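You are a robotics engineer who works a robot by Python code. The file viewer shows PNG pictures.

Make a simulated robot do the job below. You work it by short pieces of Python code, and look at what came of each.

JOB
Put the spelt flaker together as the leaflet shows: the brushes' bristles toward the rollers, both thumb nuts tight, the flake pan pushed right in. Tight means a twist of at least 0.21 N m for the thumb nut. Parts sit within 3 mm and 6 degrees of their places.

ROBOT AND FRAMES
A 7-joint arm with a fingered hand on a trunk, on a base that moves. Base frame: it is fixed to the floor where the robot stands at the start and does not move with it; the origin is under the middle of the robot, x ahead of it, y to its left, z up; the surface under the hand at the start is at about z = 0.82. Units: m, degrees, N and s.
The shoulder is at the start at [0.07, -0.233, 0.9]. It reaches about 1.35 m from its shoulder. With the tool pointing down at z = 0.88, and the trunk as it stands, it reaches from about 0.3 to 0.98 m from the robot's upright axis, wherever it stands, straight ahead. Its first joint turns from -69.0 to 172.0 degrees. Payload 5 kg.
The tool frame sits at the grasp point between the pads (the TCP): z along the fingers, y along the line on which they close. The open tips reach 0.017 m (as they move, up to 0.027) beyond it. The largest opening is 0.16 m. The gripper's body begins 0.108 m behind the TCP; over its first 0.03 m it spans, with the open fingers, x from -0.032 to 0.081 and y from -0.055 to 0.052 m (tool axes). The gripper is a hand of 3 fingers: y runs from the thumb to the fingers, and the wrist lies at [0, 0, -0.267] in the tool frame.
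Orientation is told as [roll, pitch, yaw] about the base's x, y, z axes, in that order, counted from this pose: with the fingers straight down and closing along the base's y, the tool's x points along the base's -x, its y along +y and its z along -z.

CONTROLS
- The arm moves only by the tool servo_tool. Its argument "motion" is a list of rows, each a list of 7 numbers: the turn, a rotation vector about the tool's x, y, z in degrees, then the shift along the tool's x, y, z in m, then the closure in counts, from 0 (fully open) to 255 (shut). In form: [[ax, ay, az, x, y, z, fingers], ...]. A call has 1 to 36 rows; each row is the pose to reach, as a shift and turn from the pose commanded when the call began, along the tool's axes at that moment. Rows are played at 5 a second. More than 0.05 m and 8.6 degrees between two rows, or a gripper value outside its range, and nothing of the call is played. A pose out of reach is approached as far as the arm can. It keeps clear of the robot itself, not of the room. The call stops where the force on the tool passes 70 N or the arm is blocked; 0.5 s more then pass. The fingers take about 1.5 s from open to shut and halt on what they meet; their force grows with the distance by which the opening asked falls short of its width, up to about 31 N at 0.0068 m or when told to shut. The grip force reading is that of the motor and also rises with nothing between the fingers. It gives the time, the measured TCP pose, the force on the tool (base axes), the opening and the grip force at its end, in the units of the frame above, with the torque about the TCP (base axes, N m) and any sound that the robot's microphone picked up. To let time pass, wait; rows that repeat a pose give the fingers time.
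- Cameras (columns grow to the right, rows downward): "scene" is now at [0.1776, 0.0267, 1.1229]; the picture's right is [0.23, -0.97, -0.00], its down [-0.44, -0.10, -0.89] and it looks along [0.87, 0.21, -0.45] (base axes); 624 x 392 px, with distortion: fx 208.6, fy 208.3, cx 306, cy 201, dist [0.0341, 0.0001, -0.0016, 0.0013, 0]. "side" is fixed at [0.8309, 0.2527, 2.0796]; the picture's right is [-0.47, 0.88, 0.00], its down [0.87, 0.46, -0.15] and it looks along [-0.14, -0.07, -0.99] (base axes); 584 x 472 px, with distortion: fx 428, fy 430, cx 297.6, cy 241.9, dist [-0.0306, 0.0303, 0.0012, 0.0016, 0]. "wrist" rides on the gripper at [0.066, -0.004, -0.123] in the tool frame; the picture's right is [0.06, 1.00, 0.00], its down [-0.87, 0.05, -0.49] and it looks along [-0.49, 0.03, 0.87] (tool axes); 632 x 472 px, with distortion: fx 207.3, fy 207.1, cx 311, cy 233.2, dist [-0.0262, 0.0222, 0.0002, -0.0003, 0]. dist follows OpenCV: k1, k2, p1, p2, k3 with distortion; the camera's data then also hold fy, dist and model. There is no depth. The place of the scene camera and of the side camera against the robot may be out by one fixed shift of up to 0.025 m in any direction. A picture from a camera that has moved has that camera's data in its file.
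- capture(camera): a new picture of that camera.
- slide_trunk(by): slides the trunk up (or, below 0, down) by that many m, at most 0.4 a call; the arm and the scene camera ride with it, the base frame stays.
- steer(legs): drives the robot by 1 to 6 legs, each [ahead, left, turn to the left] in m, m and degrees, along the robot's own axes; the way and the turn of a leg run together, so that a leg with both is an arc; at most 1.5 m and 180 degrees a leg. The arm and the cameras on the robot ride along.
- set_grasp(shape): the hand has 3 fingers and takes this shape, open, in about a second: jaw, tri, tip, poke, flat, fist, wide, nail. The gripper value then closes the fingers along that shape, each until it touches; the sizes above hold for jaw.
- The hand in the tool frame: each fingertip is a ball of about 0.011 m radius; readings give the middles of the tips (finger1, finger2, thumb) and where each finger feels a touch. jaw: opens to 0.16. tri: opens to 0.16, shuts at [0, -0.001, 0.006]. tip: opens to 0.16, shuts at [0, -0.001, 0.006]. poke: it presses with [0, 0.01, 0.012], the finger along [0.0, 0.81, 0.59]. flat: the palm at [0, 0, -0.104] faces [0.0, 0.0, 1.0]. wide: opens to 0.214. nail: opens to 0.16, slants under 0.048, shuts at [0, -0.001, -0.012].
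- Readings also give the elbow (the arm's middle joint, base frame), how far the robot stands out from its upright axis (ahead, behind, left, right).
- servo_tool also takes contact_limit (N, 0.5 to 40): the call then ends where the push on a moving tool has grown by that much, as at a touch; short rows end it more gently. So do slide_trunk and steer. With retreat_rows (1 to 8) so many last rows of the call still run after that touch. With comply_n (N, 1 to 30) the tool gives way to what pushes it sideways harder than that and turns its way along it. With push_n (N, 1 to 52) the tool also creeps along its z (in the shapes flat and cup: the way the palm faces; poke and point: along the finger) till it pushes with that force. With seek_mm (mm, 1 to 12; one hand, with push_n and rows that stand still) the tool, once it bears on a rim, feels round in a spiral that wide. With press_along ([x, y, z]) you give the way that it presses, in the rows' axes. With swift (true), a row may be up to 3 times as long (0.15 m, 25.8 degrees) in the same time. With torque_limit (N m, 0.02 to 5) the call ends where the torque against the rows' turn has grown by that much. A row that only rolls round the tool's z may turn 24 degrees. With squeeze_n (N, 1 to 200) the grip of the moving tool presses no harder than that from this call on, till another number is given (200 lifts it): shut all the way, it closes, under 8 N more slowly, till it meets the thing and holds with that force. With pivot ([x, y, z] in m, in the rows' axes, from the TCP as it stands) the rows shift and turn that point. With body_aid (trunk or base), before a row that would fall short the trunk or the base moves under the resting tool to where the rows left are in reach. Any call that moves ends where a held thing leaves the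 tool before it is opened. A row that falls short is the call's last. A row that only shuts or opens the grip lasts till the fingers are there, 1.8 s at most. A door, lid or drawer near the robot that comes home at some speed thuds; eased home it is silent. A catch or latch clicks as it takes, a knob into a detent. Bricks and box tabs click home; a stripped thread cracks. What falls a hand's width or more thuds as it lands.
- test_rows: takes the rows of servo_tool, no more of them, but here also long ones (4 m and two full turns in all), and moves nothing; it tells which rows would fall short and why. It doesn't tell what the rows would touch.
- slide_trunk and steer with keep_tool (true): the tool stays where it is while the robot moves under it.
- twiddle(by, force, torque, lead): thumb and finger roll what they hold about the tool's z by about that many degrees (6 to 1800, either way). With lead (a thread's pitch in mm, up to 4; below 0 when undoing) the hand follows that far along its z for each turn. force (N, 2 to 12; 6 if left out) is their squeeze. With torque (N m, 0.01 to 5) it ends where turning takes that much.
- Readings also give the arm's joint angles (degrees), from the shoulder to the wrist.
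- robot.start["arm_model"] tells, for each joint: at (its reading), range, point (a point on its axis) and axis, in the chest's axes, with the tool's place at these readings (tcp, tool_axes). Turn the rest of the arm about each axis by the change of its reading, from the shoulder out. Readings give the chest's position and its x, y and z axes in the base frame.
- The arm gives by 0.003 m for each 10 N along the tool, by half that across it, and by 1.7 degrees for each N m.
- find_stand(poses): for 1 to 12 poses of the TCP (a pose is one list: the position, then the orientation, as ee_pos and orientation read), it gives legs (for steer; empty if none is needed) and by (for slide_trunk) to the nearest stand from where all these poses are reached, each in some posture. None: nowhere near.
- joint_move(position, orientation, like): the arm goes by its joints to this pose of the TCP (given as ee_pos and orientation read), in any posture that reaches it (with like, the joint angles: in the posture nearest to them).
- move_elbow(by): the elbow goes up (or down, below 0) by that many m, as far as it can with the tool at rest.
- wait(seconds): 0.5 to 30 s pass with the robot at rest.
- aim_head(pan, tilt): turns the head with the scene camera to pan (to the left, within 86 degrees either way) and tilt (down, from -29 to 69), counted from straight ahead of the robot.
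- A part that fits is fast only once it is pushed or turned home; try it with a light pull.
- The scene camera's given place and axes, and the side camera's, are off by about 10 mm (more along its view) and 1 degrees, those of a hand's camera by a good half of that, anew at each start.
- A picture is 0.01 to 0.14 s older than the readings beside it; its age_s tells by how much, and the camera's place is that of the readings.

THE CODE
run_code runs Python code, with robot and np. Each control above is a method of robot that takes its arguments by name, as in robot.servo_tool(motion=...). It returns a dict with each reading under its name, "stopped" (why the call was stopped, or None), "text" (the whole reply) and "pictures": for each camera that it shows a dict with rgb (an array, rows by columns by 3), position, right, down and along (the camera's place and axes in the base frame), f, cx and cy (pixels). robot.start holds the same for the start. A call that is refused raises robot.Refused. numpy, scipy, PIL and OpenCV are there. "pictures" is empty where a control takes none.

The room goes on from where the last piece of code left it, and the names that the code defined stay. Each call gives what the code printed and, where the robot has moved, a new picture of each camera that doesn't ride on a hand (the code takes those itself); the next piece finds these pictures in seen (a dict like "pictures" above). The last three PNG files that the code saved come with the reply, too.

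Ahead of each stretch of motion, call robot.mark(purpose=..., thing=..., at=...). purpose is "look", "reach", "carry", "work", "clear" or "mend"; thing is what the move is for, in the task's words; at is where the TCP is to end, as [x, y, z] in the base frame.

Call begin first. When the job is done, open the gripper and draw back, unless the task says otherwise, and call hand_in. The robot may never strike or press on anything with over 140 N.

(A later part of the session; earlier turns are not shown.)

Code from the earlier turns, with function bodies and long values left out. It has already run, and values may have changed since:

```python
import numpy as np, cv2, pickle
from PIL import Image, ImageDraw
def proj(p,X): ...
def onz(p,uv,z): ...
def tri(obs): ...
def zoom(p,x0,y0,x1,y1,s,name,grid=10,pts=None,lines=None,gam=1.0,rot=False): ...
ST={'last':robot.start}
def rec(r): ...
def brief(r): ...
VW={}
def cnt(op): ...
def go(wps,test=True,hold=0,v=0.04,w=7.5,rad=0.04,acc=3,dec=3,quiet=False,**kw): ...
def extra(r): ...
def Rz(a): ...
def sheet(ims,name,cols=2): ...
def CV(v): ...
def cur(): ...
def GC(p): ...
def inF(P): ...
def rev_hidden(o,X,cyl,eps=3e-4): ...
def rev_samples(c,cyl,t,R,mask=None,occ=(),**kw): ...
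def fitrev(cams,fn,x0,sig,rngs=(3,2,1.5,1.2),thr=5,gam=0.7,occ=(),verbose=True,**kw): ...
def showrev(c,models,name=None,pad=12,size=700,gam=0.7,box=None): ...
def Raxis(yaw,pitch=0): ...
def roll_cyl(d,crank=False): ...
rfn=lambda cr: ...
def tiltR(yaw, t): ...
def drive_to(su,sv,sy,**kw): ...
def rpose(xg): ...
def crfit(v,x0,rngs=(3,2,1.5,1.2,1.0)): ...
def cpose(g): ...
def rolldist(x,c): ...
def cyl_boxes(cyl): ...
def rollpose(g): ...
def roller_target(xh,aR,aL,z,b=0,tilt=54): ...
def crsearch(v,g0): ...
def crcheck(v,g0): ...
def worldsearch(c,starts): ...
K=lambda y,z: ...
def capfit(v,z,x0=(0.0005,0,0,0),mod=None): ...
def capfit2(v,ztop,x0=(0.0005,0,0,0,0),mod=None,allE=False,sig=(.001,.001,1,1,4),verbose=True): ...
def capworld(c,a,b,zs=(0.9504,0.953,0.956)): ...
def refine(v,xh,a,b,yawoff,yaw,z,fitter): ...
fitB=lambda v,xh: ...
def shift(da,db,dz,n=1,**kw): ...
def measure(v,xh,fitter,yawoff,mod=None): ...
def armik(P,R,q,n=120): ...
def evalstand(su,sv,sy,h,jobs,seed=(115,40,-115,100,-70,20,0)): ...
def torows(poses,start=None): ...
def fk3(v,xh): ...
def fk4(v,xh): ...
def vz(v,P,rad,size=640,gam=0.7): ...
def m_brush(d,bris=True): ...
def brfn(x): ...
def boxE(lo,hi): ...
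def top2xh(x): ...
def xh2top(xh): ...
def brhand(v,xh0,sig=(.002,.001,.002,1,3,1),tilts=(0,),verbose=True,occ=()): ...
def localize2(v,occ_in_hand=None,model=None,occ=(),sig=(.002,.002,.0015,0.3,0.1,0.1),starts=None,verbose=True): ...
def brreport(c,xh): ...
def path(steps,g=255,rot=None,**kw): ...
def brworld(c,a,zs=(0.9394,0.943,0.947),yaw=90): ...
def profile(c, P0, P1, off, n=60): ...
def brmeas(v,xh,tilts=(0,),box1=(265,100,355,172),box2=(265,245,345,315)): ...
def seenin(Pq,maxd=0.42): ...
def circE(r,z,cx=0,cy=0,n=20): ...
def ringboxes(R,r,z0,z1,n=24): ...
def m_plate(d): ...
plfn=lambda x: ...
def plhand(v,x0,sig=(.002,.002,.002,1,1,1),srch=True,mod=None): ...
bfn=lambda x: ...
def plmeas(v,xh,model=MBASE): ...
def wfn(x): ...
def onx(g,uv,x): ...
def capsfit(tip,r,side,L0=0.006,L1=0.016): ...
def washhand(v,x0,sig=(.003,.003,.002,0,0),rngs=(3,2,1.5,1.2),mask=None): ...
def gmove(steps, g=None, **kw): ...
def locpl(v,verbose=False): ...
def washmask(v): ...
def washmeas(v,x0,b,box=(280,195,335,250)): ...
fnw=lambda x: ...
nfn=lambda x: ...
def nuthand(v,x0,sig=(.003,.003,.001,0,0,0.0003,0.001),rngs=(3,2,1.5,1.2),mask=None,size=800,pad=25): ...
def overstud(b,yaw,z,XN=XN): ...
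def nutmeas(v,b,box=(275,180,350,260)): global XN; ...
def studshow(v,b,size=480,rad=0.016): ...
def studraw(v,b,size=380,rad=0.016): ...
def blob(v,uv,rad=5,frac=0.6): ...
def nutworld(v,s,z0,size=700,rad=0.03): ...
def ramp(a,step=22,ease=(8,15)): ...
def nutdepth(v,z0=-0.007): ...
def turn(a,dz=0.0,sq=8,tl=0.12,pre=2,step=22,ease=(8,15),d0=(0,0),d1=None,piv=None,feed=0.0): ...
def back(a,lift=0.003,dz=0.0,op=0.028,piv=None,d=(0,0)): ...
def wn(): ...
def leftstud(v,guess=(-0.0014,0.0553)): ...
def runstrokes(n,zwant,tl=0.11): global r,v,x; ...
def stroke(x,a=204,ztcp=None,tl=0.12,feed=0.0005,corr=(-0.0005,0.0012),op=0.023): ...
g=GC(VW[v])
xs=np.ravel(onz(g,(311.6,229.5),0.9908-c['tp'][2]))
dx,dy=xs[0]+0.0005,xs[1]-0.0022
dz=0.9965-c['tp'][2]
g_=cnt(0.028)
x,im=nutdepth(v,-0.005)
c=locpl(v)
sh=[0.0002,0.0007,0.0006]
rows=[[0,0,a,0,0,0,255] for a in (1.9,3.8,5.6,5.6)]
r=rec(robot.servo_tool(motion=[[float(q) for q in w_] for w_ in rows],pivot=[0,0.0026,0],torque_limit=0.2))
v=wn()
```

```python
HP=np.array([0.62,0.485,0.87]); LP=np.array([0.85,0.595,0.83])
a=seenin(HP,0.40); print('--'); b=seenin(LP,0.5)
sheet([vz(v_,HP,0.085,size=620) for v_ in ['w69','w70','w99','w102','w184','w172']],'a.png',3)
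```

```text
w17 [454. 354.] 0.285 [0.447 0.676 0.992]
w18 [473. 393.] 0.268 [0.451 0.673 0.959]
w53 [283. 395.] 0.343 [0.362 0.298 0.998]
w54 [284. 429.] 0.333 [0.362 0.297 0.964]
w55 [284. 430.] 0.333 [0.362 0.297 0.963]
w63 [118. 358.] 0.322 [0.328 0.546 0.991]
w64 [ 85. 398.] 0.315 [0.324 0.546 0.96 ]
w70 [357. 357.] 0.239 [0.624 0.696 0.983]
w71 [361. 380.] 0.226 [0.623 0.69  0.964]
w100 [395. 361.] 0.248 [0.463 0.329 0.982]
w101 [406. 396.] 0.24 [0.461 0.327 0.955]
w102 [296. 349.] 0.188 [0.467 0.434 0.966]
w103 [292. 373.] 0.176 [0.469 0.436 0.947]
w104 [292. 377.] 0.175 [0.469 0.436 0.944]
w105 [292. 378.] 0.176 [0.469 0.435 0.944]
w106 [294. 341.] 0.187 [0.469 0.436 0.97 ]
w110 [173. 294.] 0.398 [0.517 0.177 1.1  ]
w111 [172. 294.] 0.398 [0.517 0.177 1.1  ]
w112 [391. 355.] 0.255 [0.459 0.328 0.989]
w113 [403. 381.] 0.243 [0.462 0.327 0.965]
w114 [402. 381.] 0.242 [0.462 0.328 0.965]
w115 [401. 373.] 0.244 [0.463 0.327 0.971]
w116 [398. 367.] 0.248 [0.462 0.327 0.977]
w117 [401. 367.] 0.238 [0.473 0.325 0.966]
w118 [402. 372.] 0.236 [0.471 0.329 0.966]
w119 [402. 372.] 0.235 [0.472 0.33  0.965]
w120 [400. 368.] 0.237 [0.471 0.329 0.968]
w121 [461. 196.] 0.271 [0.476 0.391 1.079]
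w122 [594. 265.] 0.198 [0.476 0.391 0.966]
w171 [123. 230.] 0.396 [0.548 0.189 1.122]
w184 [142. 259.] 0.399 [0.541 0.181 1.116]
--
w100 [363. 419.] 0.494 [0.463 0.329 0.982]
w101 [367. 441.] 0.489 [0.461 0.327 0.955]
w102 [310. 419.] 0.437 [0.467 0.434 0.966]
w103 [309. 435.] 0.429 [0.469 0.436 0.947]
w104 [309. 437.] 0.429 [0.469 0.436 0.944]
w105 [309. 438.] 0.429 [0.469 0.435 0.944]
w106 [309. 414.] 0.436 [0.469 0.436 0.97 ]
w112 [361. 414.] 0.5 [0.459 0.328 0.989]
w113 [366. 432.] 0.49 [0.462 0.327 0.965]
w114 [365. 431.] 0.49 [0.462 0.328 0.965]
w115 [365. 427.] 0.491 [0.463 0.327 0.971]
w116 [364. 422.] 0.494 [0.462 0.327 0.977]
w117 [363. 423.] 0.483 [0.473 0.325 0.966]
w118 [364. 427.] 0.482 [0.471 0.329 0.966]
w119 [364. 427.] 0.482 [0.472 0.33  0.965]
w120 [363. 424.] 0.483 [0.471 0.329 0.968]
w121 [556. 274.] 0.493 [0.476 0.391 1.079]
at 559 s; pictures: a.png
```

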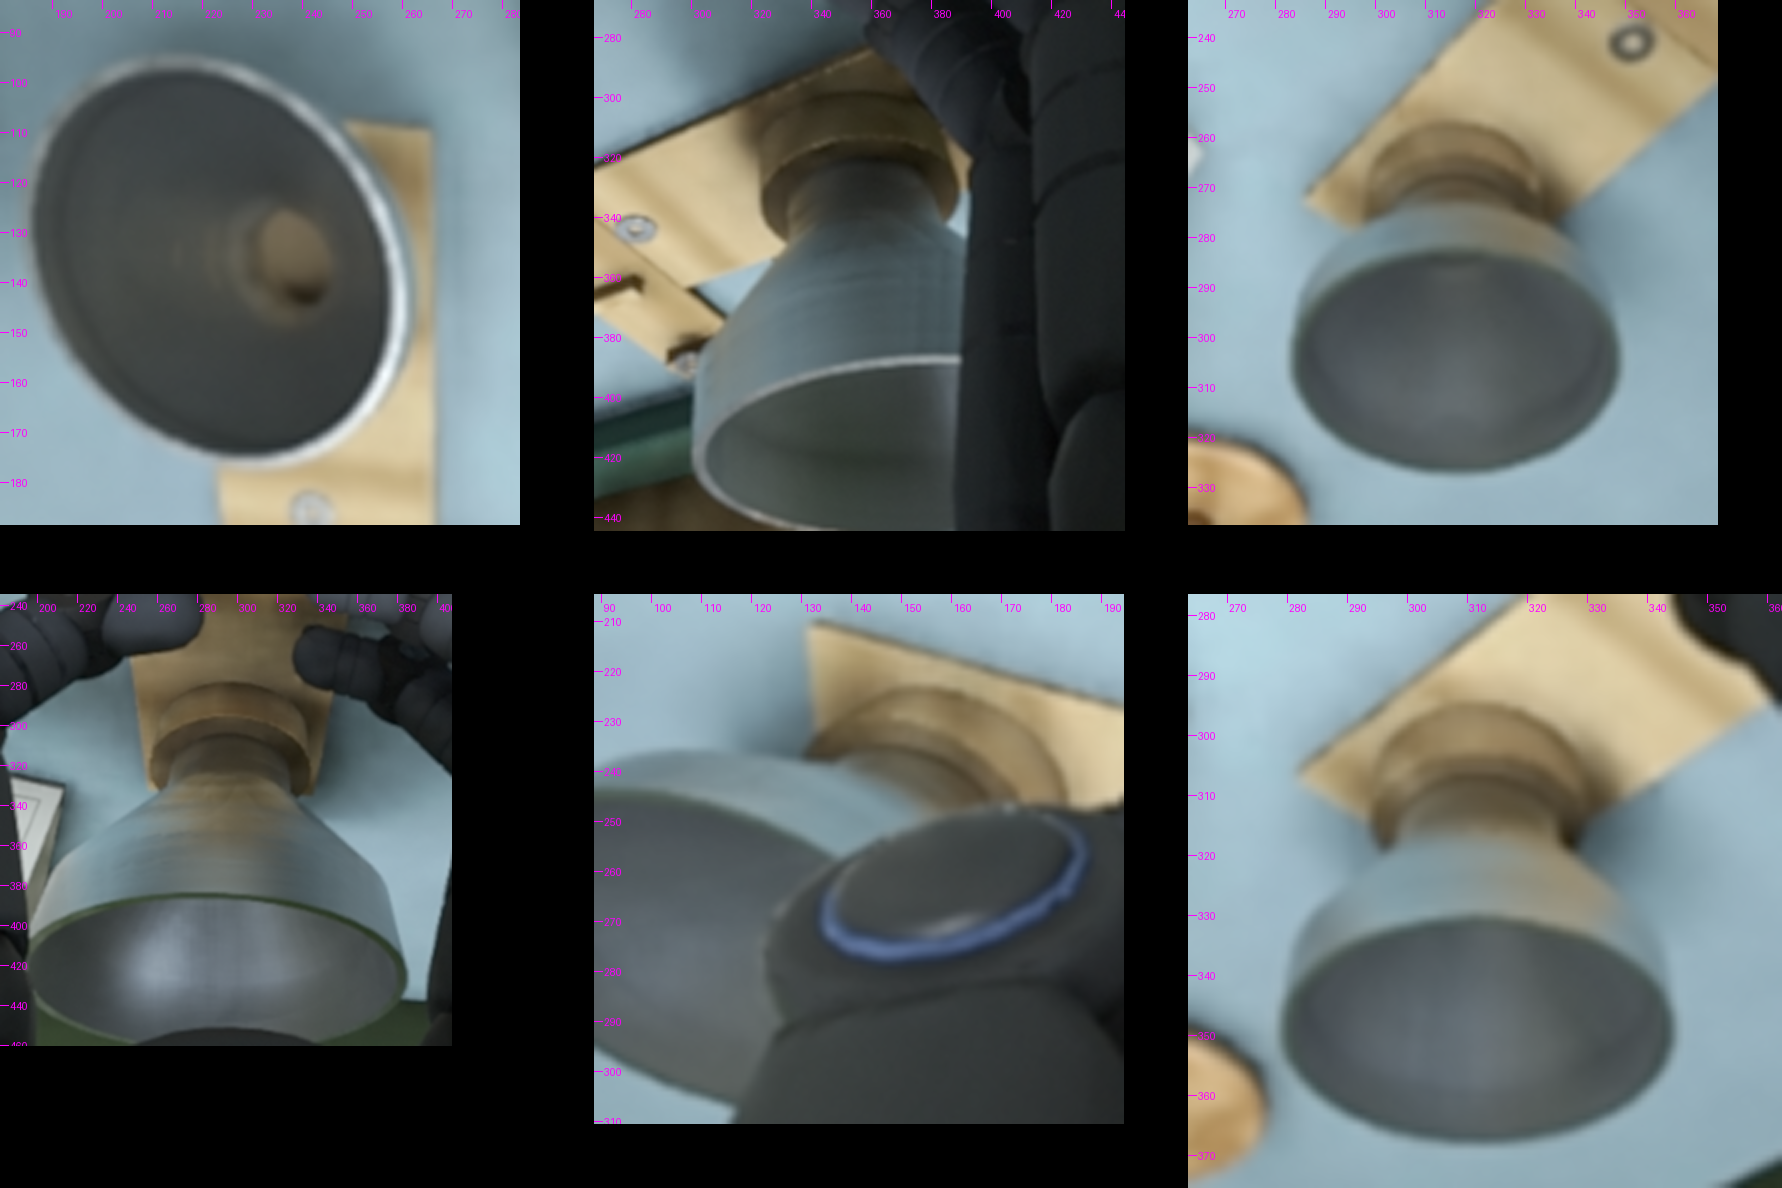

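```python
cs=[CV(v_) for v_ in ['w69','w99','w102','w172','w70']]
# rough: rim centre by triangulation
obs=[(CV('w69'),(223.5,135.5)),(CV('w99'),(315.5,304.5)),(CV('w172'),(311.5,349))]
try:
    P=tri(obs); print(P)
except Exception as e: print(e)
def hfn(x): return ([[x[2]-x[4],x[2],x[3]]],np.array([x[0],x[1],0]),np.eye(3))
P=np.ravel(P[0] if isinstance(P,tuple) else P)[:3]
xh=fitrev(cs[:4],hfn,[P[0],P[1],P[2],0.053,0.025],(.005,.005,.005,.003,.0005),rngs=(4,3,2,1.5),nc=60,nl=4)
sheet([showrev(c_,[hfn(xh)],size=620,pad=25) for c_ in cs],'a.png',3)
```

```text
(array([0.6248, 0.4871, 0.9095]), [array([-0.5,  0.1]), array([-0.6, -0.2]), array([ 0.2, -0. ])])
fitrev n 169 rms px 0.67 x [0.6209 0.4846 0.9161 0.0524 0.0263] sd [0.0001 0.0001 0.0002 0.0001 0.0003]
at 559 s; pictures: a.png
```

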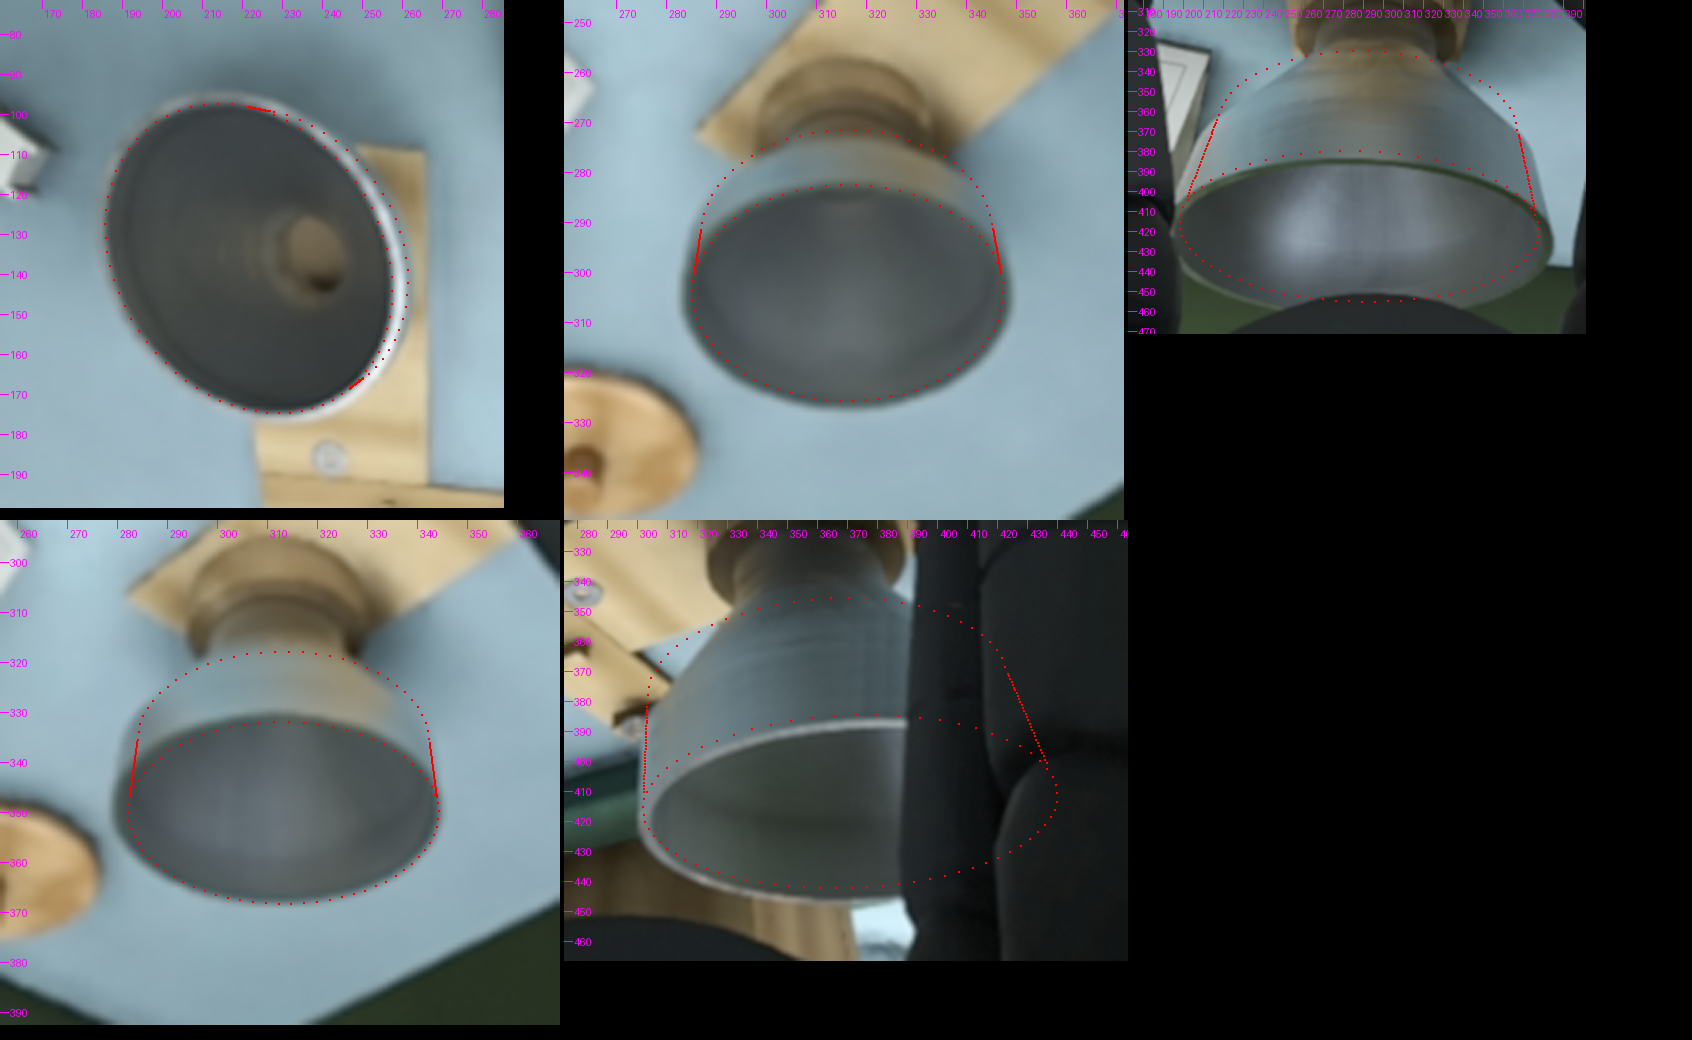

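```python
from scipy.optimize import least_squares
pts={'w69':[(213,94.5),(230,177),(185.2,128),(262,143)],'w99':[(283,304.5),(349,304.5),(316,327),(315,282.3)],'w172':[(279,349),(344.3,349),(312,368.3),(311,330)],'w102':[(194.5,421),(384.5,425),(288,383.5)],'w70':[(300,418),(378,385.5),(370,447)]}
def circfit(pts,x0):
    def res(x):
        out=[]; t=np.linspace(0,2*np.pi,1440); C=np.c_[x[0]+x[3]*np.cos(t),x[1]+x[3]*np.sin(t),np.full(len(t),x[2])]
        for v_,l in pts.items():
            c_=CV(v_)
            for uv in l:
                q=np.ravel(onz(c_,uv,x[2])); d=q[:2]-x[:2]; n=d/np.linalg.norm(d); qq=np.r_[x[:2]+n*x[3],x[2]]
                out.append(np.sign(np.linalg.norm(d)-x[3])*np.linalg.norm(proj(c_,qq)[0]-uv))
        return np.array(out)
    s=least_squares(res,x0,x_scale=0.001); print(np.round(s.x,4),np.round(s.fun,1)); return s.x
xh=circfit(pts,[0.622,0.485,0.917,0.055])
def ringsE(prof,cx,cy): return [([[z-1e-5,z,r_]],np.array([cx,cy,0]),np.eye(3)) for z,r_ in prof]
def drawprof(c,prof,t,R=np.eye(3),size=800,pad=20,gam=0.7,box=None):
    th=np.linspace(0,2*np.pi,91); L=[]
    for z,r_ in prof:
        L.append(proj(c,(R@np.c_[r_*np.cos(th),r_*np.sin(th),np.full(91,z)].T).T+t))
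    A=np.vstack(L); x0,y0=np.maximum(A.min(0)-pad,0); x1,y1=np.minimum(A.max(0)+pad,[c['rgb'].shape[1],c['rgb'].shape[0]])
    if box: x0,y0,x1,y1=box
    x0,y0,x1,y1=map(int,(x0,y0,x1,y1)); s=max(1,int(size/max(x1-x0,y1-y0)))
    import io,contextlib
    with contextlib.redirect_stdout(io.StringIO()): im=zoom(c,x0,y0,x1,y1,s,None,gam=gam,grid=20)
    from PIL import ImageDraw
    dr=ImageDraw.Draw(im); cols=['red','lime','cyan','yellow','magenta','orange','white']
    for k,l in enumerate(L):
        for u in l: X,Y=(u[0]-x0+0.5)*s,(u[1]-y0+0.5)*s; dr.ellipse([X-1,Y-1,X+1,Y+1],fill=cols[k%7])
    return im
prof=[(xh[2],xh[3]),(xh[2]-0.02,xh[3]),(0.858,0.0225),(0.843,0.0285),(0.826,0.0285)]
sheet([drawprof(CV(v_),prof,np.array([xh[0],xh[1],0]),size=900) for v_ in ['w102','w70']],'a.png',2)
```

```text
[0.6217 0.4849 0.9179 0.0549] [-0.1  1.  -1.9  3.   0.3  0.4 -0.6  0.1  1.4 -0.9 -1.9  2.2 -2.   1.7 -1.  -0.5 -0.2  1.2]
at 559 s; pictures: a.png
```

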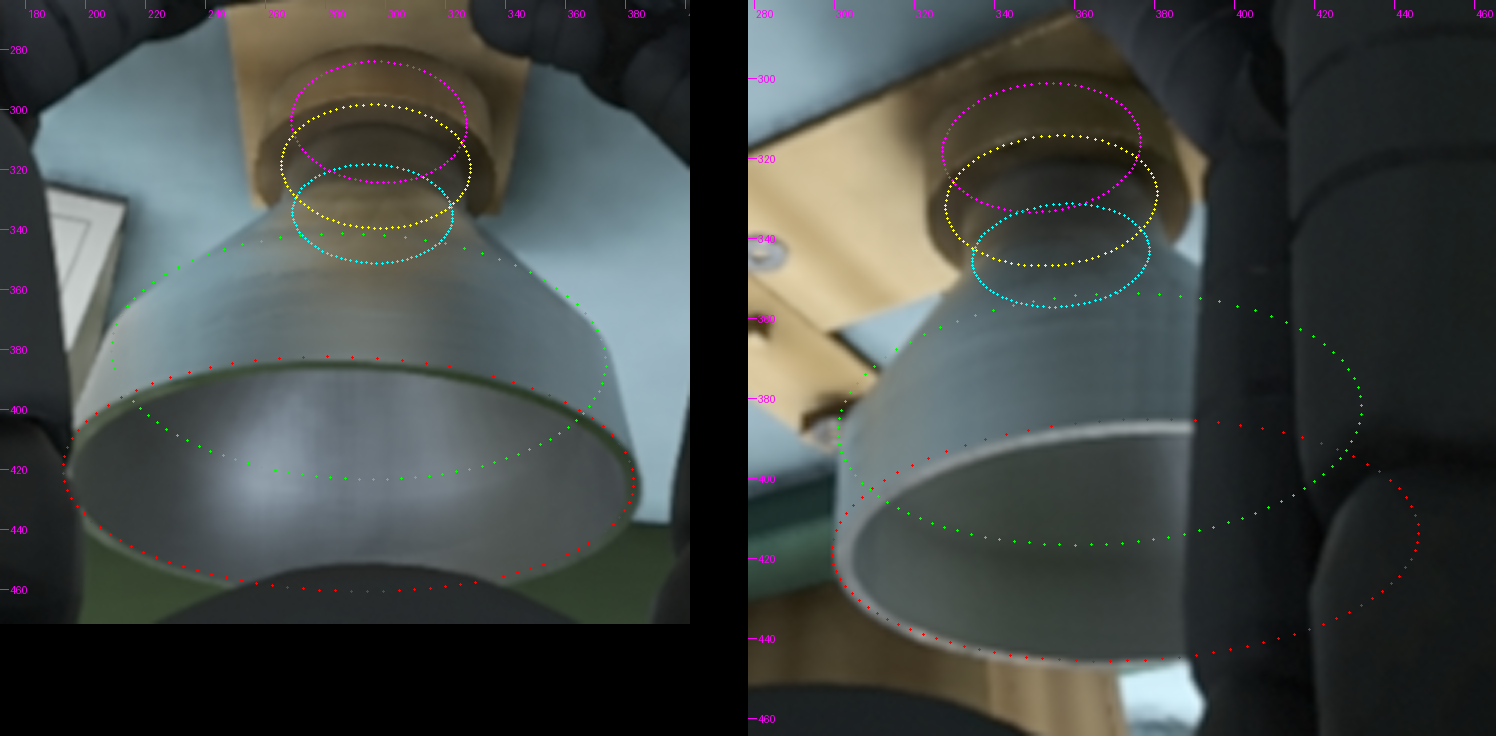

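```python
LB0=np.array([0.70,0.41,0.822]); LB1=np.array([0.723,-0.003,0.822]); LT0=np.array([0.853,0.42,1.09]); LT1=np.array([0.874,0.005,1.085])
def LF(s,t): return (LB0*(1-s)+LB1*s)*(1-t)+(LT0*(1-s)+LT1*s)*t
def rect(v_,s0,s1,t0,t1,W=900):
    c_=CV(v_); H=int(W*(t1-t0)*0.306/((s1-s0)*0.414)); S,T=np.meshgrid(np.linspace(s0,s1,W),np.linspace(t1,t0,H))
    P=(LB0*(1-S[...,None])+LB1*S[...,None])*(1-T[...,None])+(LT0*(1-S[...,None])+LT1*S[...,None])*T[...,None]
    uv=proj(c_,P.reshape(-1,3)).reshape(H,W,2).astype(np.float32)
    return Image.fromarray(np.clip(cv2.remap(c_['rgb'].astype(np.float32),uv[...,0],uv[...,1],cv2.INTER_CUBIC),0,255).astype(np.uint8))
cand=[]
Pq=LF(0.8,0.45); nrm=np.cross(LB1-LB0,LT0-LB0); nrm/=np.linalg.norm(nrm)
for v_ in VW:
    c_=CV(v_); d=Pq-c_['position']; uv=proj(c_,Pq)[0]
    if d@c_['along']>0 and 30<uv[0]<600 and 30<uv[1]<440:
        J=np.c_[proj(c_,LF(0.81,0.45))[0]-uv,proj(c_,LF(0.8,0.46))[0]-uv]; cand.append((np.linalg.svd(J)[1].min(),v_,np.round(uv)))
cand.sort(key=lambda q:-q[0]); print(cand[:14])
sheet([rect(v_,0.55,1.02,0.0,0.68,620) for _,v_,_ in cand[:6]],'a.png',3)
sheet([drawprof(CV('w69'),[(0.918,0.055),(0.858,0.022),(0.843,0.018),(0.826,0.018)],np.array([0.6205,0.4865,0]),size=800,gam=0.5),drawprof(CV('w102'),[(0.858,0.0253),(0.843,0.0253),(0.843,0.034),(0.826,0.034)],np.array([xh[0],xh[1],0]),size=800,gam=0.5)],'b.png',2)
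```

```text
[(np.float64(3.147469157568271), 'w25', array([194., 375.])), (np.float64(3.0355938075614497), 'w51', array([193., 366.])), (np.float64(3.0188562932225467), 'w52', array([194., 365.])), (np.float64(2.9862303139750237), 'w61', array([496., 321.])), (np.float64(2.9853374906433023), 'w60', array([496., 321.])), (np.float64(2.977878131734566), 'w62', array([496., 320.])), (np.float64(2.951456596932204), 'w59', array([494., 318.])), (np.float64(2.943441015760369), 'w58', array([492., 318.])), (np.float64(2.942987412410157), 'w57', array([492., 317.])), (np.float64(2.9376282302228334), 'w56', array([494., 315.])), (np.float64(2.78369611326218), 'w177', array([561., 302.])), (np.float64(2.7781593898951544), 'w176', array([559., 302.])), (np.float64(2.773088226259902), 'w181', array([559., 302.])), (np.float64(2.772255350483831), 'w180', array([559., 302.]))]
at 559 s; pictures: a.png, b.png
```

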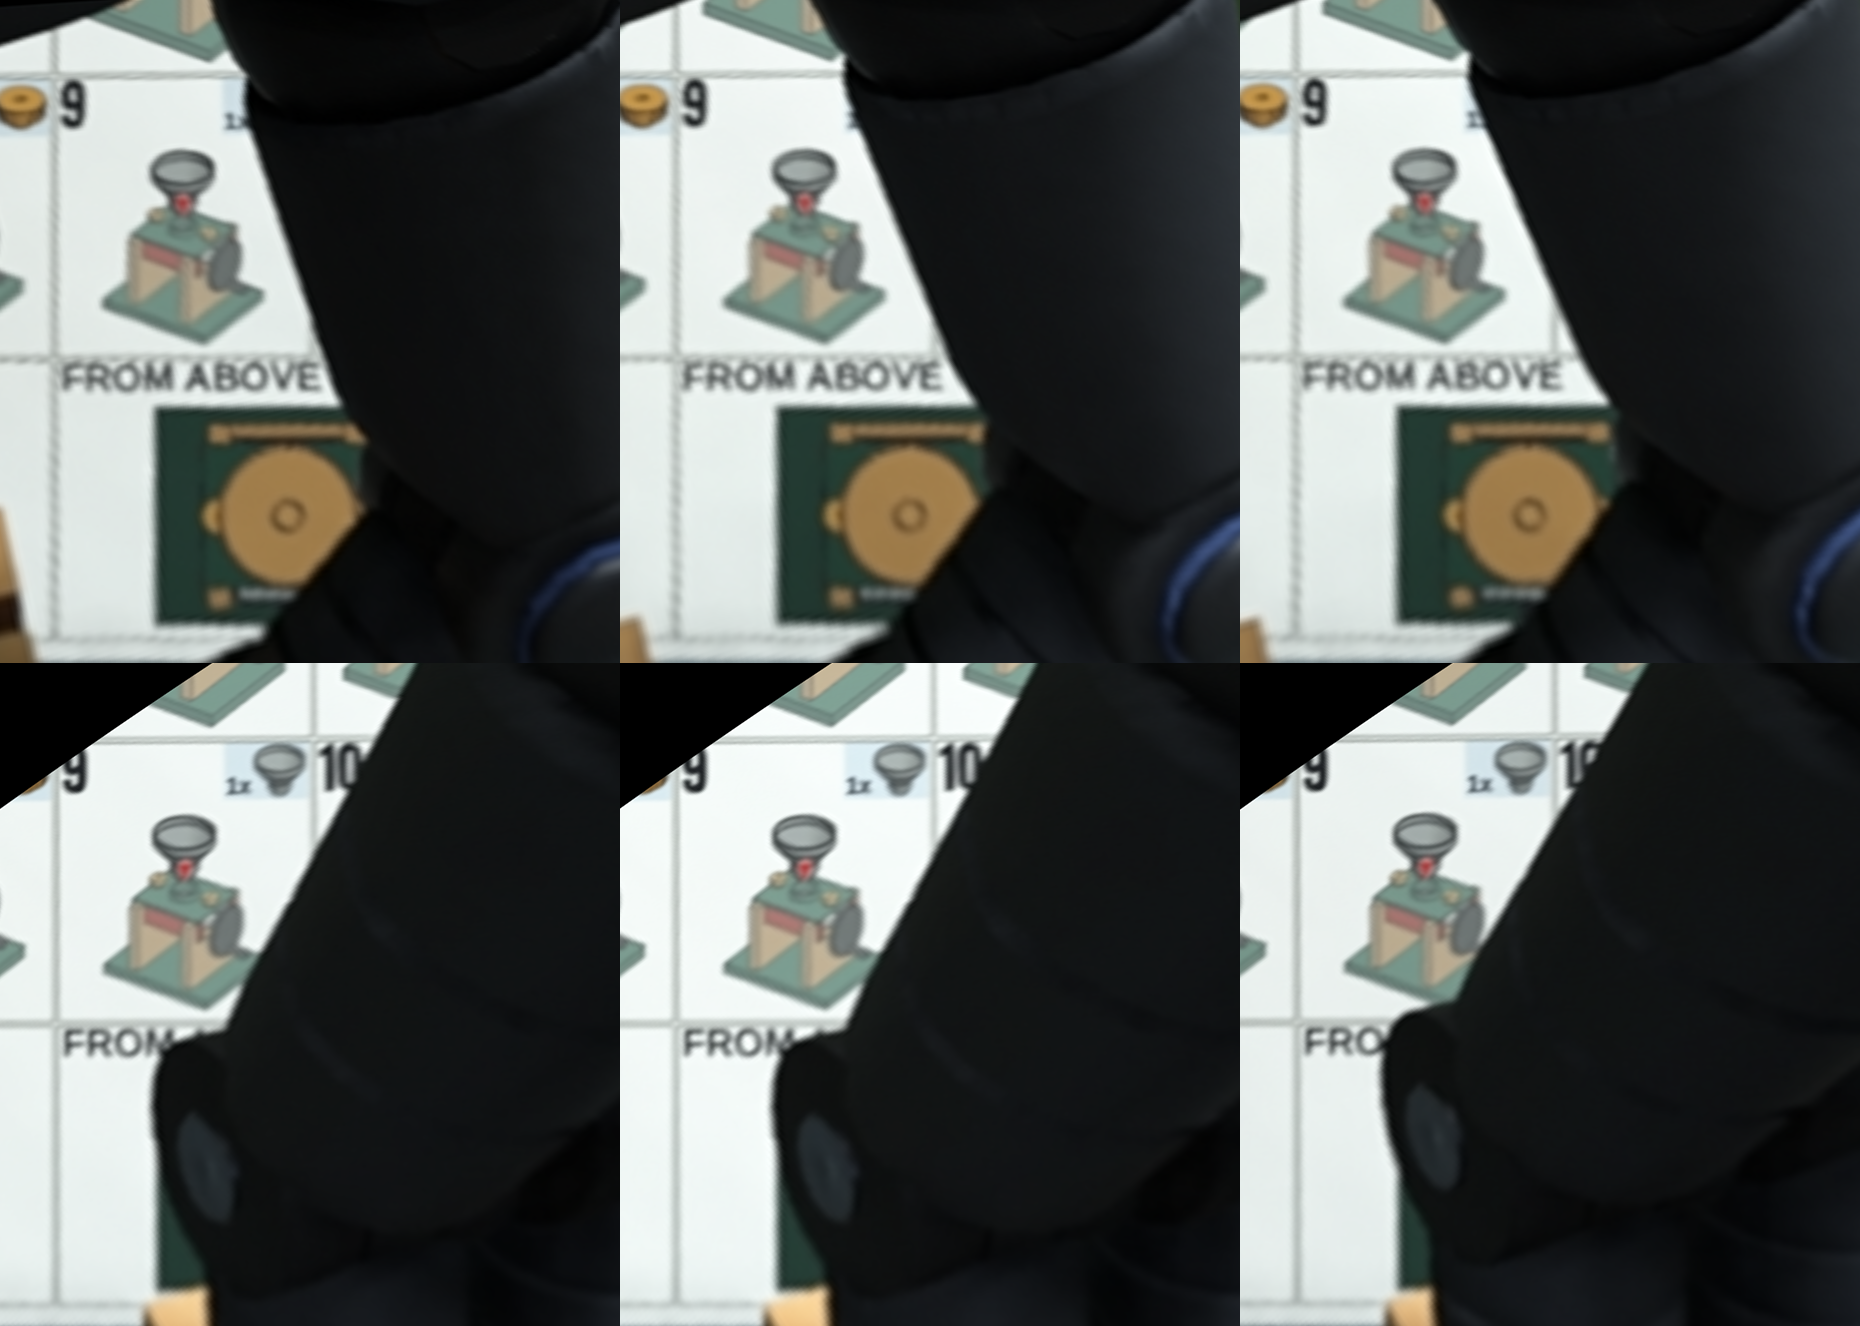

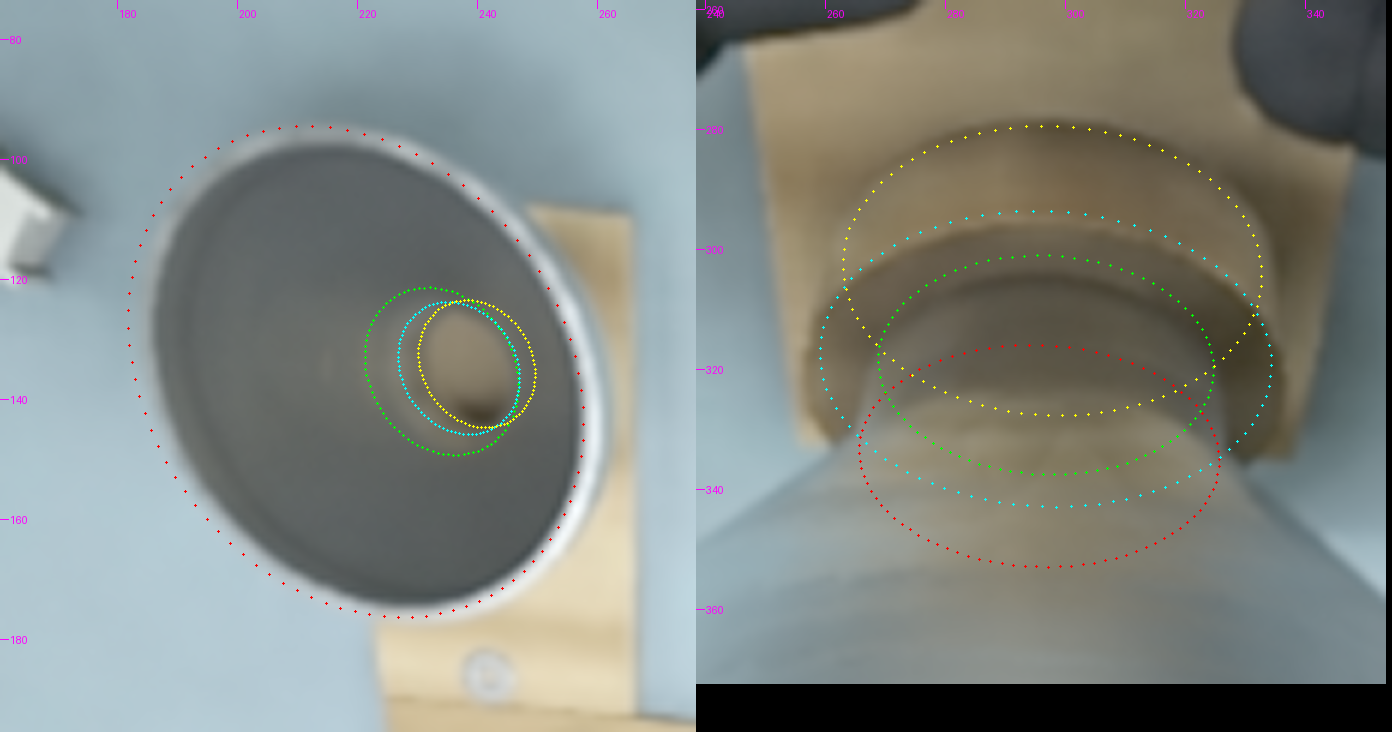

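```python
best=[]
for v_ in VW:
    c_=CV(v_); Pq=LF(0.9,0.46); d=Pq-c_['position']; uv=proj(c_,Pq)[0]
    if d@c_['along']>0 and 30<uv[0]<600 and 30<uv[1]<440:
        a=np.array(rect(v_,0.6,1.0,0.32,0.62,60)).astype(float).mean(2); fr=(a>70).mean()
        J=np.c_[proj(c_,LF(0.91,0.46))[0]-uv,proj(c_,LF(0.9,0.47))[0]-uv]
        if fr>0.88: best.append((np.linalg.svd(J)[1].min(),v_,round(fr,2)))
best.sort(key=lambda q:-q[0]); print(best[:10])
sheet([rect(v_,0.58,1.0,0.30,0.64,950) for _,v_,_ in best[:4]],'a.png',2)
sheet([vz(v_,np.array([0.85,0.595,0.835]),0.075,size=600) for v_ in ['w70','w69','w99','w172','w100','w121'] if CV(v_)['along']@(LP-CV(v_)['position'])>0 and 0<proj(CV(v_),LP)[0][0]<632 and 0<proj(CV(v_),LP)[0][1]<472],'b.png',3)
```

```text
[(np.float64(2.311131990445445), 'w147', np.float64(0.96)), (np.float64(1.7318504149380123), 'w121', np.float64(0.93)), (np.float64(1.2865654666272295), 'w69', np.float64(0.99)), (np.float64(0.9847471264662808), 'w21', np.float64(1.0))]
at 559 s; pictures: a.png, b.png
```

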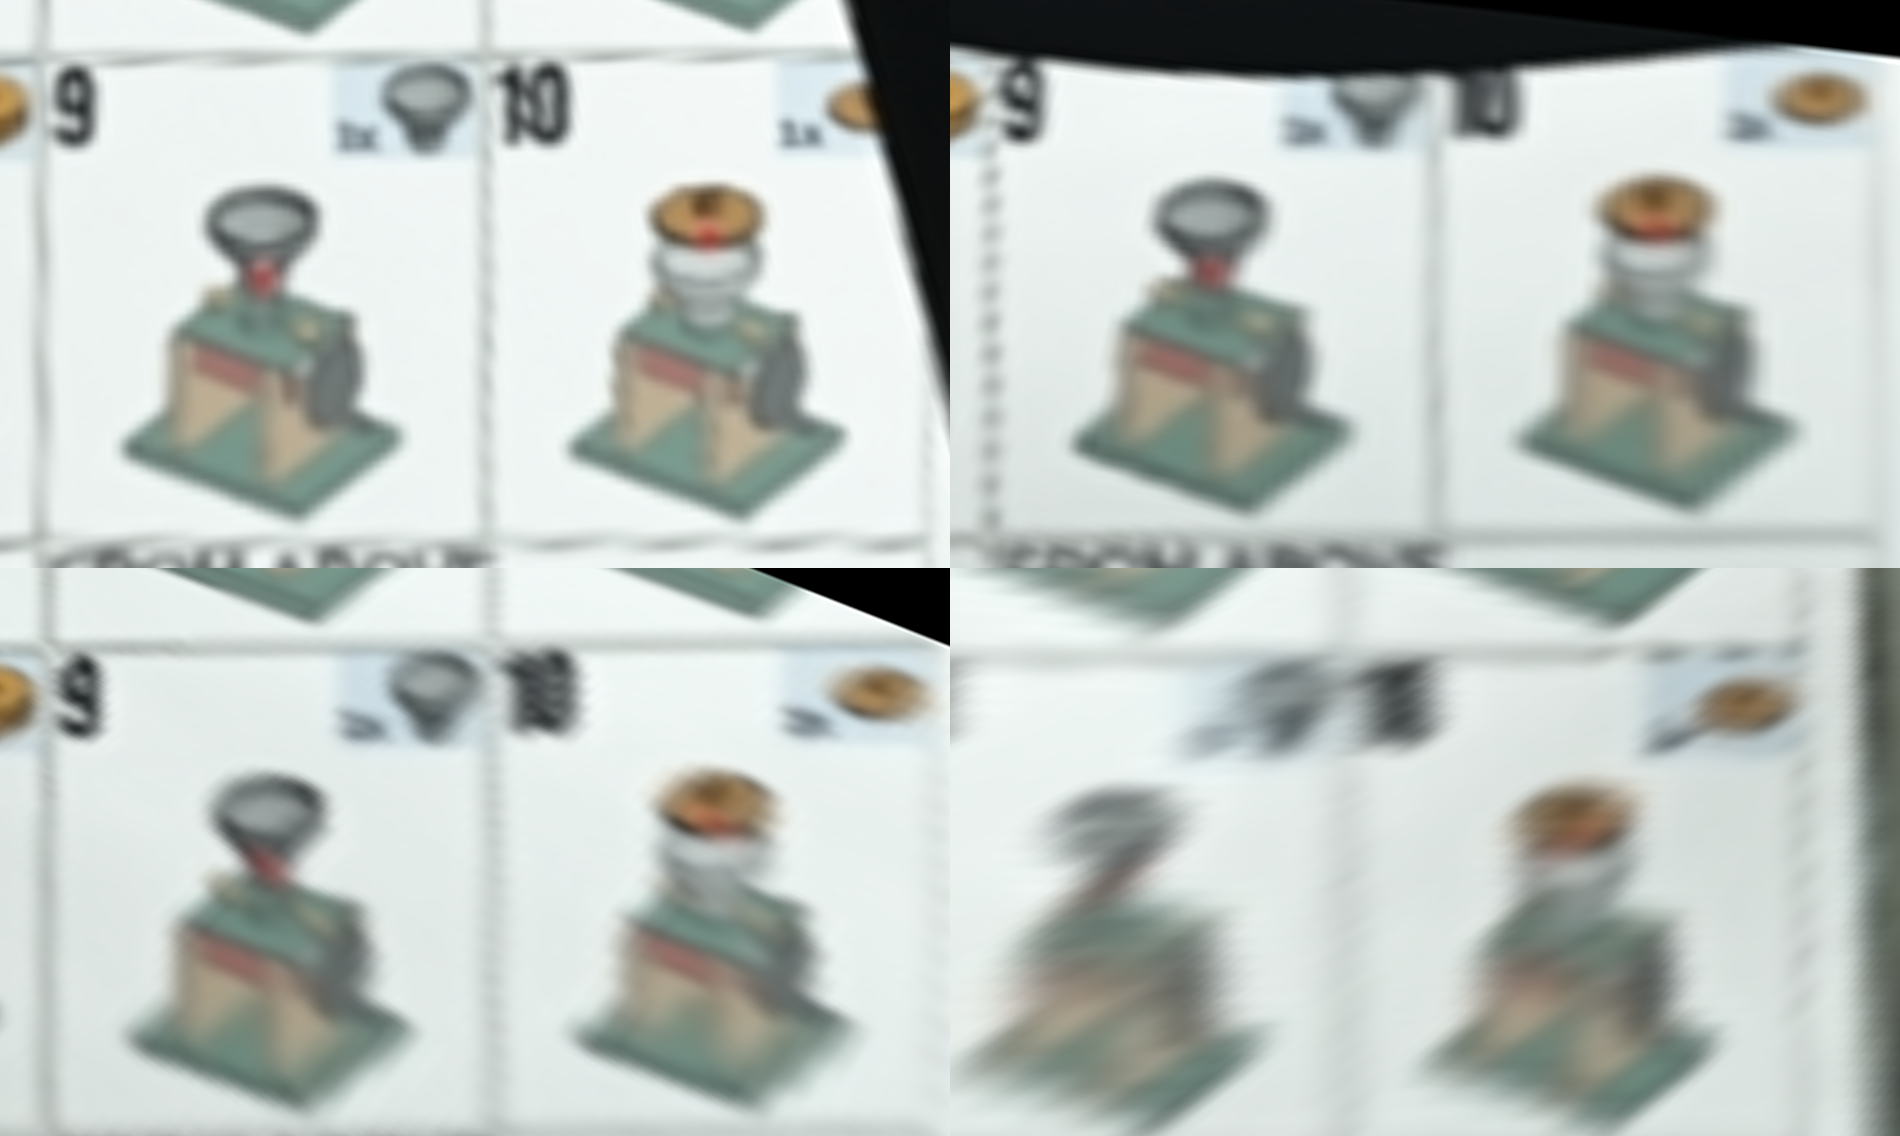

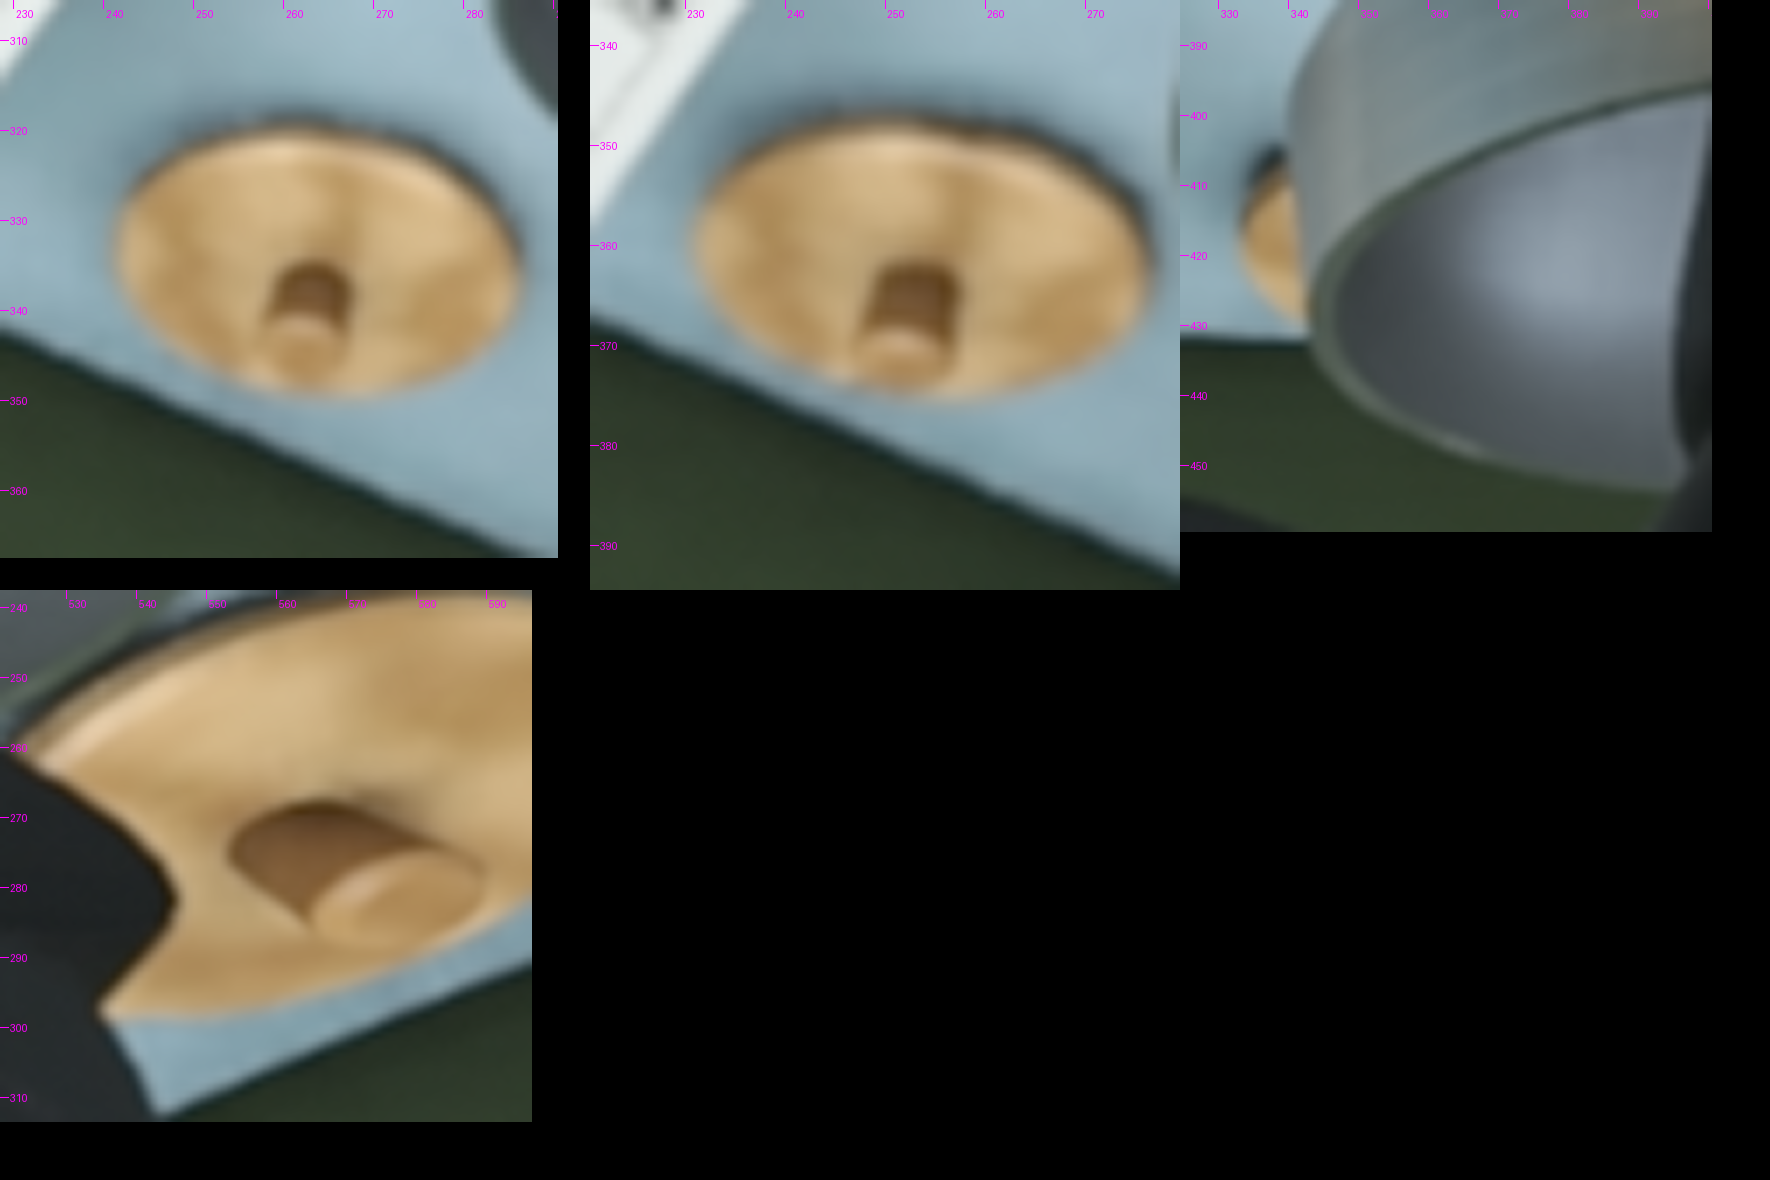

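```python
p0,Rc=cur(); up=p0+np.array([0,0,0.034])
robot.mark(purpose='clear',thing='thumb nut',at=[float(q) for q in up])
r=gmove([(0,0,0),(0,0,0.004),(0,0,0.016),(0,0,0.032)],g=cnt(0.030))
HC=np.array([0.6222,0.4852,0.918])
hov=np.r_[HC[:2],0.958]
robot.mark(purpose='reach',thing='hopper',at=[float(HC[0]),float(HC[1]),0.913])
r=go([([0.525,0.33,1.04],100,cnt(0.08)),([0.595,0.45,1.005],108,cnt(0.14)),(hov+[0,0,0.015],110,cnt(0.14)),(hov,110,cnt(0.14))],v=0.04,rad=0.04)
if r is not None:
    extra(r); v=wn(); c=CV(v)
    sheet([drawprof(c,[(0.918,0.055),(0.918,0.052),(0.83,0.016)],np.array([*HC[:2],0]),size=800),zoom(VW[v],0,0,632,472,1,None,grid=50,gam=0.7)],'a.png',2)
```

```text
t 561.0 pos [0.4994, 0.2358, 1.0288] ori [-0.5, 0.0, 93.1] F [-0.2, -0.2, -1.0] M [-0.02, 0.0, -0.01] open 0.0298 grip 0.1 stop: None
    fingertips: [[0.0151, 0.0261, 0.0056], [-0.0154, 0.0257, 0.0063], [-0.0003, -0.0272, 0.005]]
    joint angles: [121.7, 28.3, -110.3, 131.4, -68.6, 17.1, 19.3]
    joints allow a turn about the tool's z of: [150.0, -190.0]
t 563.5 pos [0.6233, 0.4878, 0.9581] ori [0.3, 0.2, 110.0] F [-1.2, -0.3, 0.1] M [0.02, -0.02, 0.04] open 0.1397 grip 0.0 stop: None
    fingertips: [[0.0149, 0.0811, 0.0059], [-0.014, 0.0812, 0.0056], [0.0001, -0.0826, 0.005]]
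    joint angles: [113.0, 2.6, -114.8, 95.0, -64.9, 20.9, -7.0]
    joints allow a turn about the tool's z of: [180.0, -180.0]
    fingertips: [[0.0149, 0.0811, 0.0059], [-0.014, 0.0812, 0.0056], [0.0001, -0.0826, 0.005]]
    joint angles: [113.0, 2.6, -114.8, 95.0, -64.9, 20.9, -7.0]
    joints allow a turn about the tool's z of: [180.0, -180.0]
None origin 0 0 scale 1 (u=x0+X/s-.5)
at 564 s; pictures: scene, side, a.png
```

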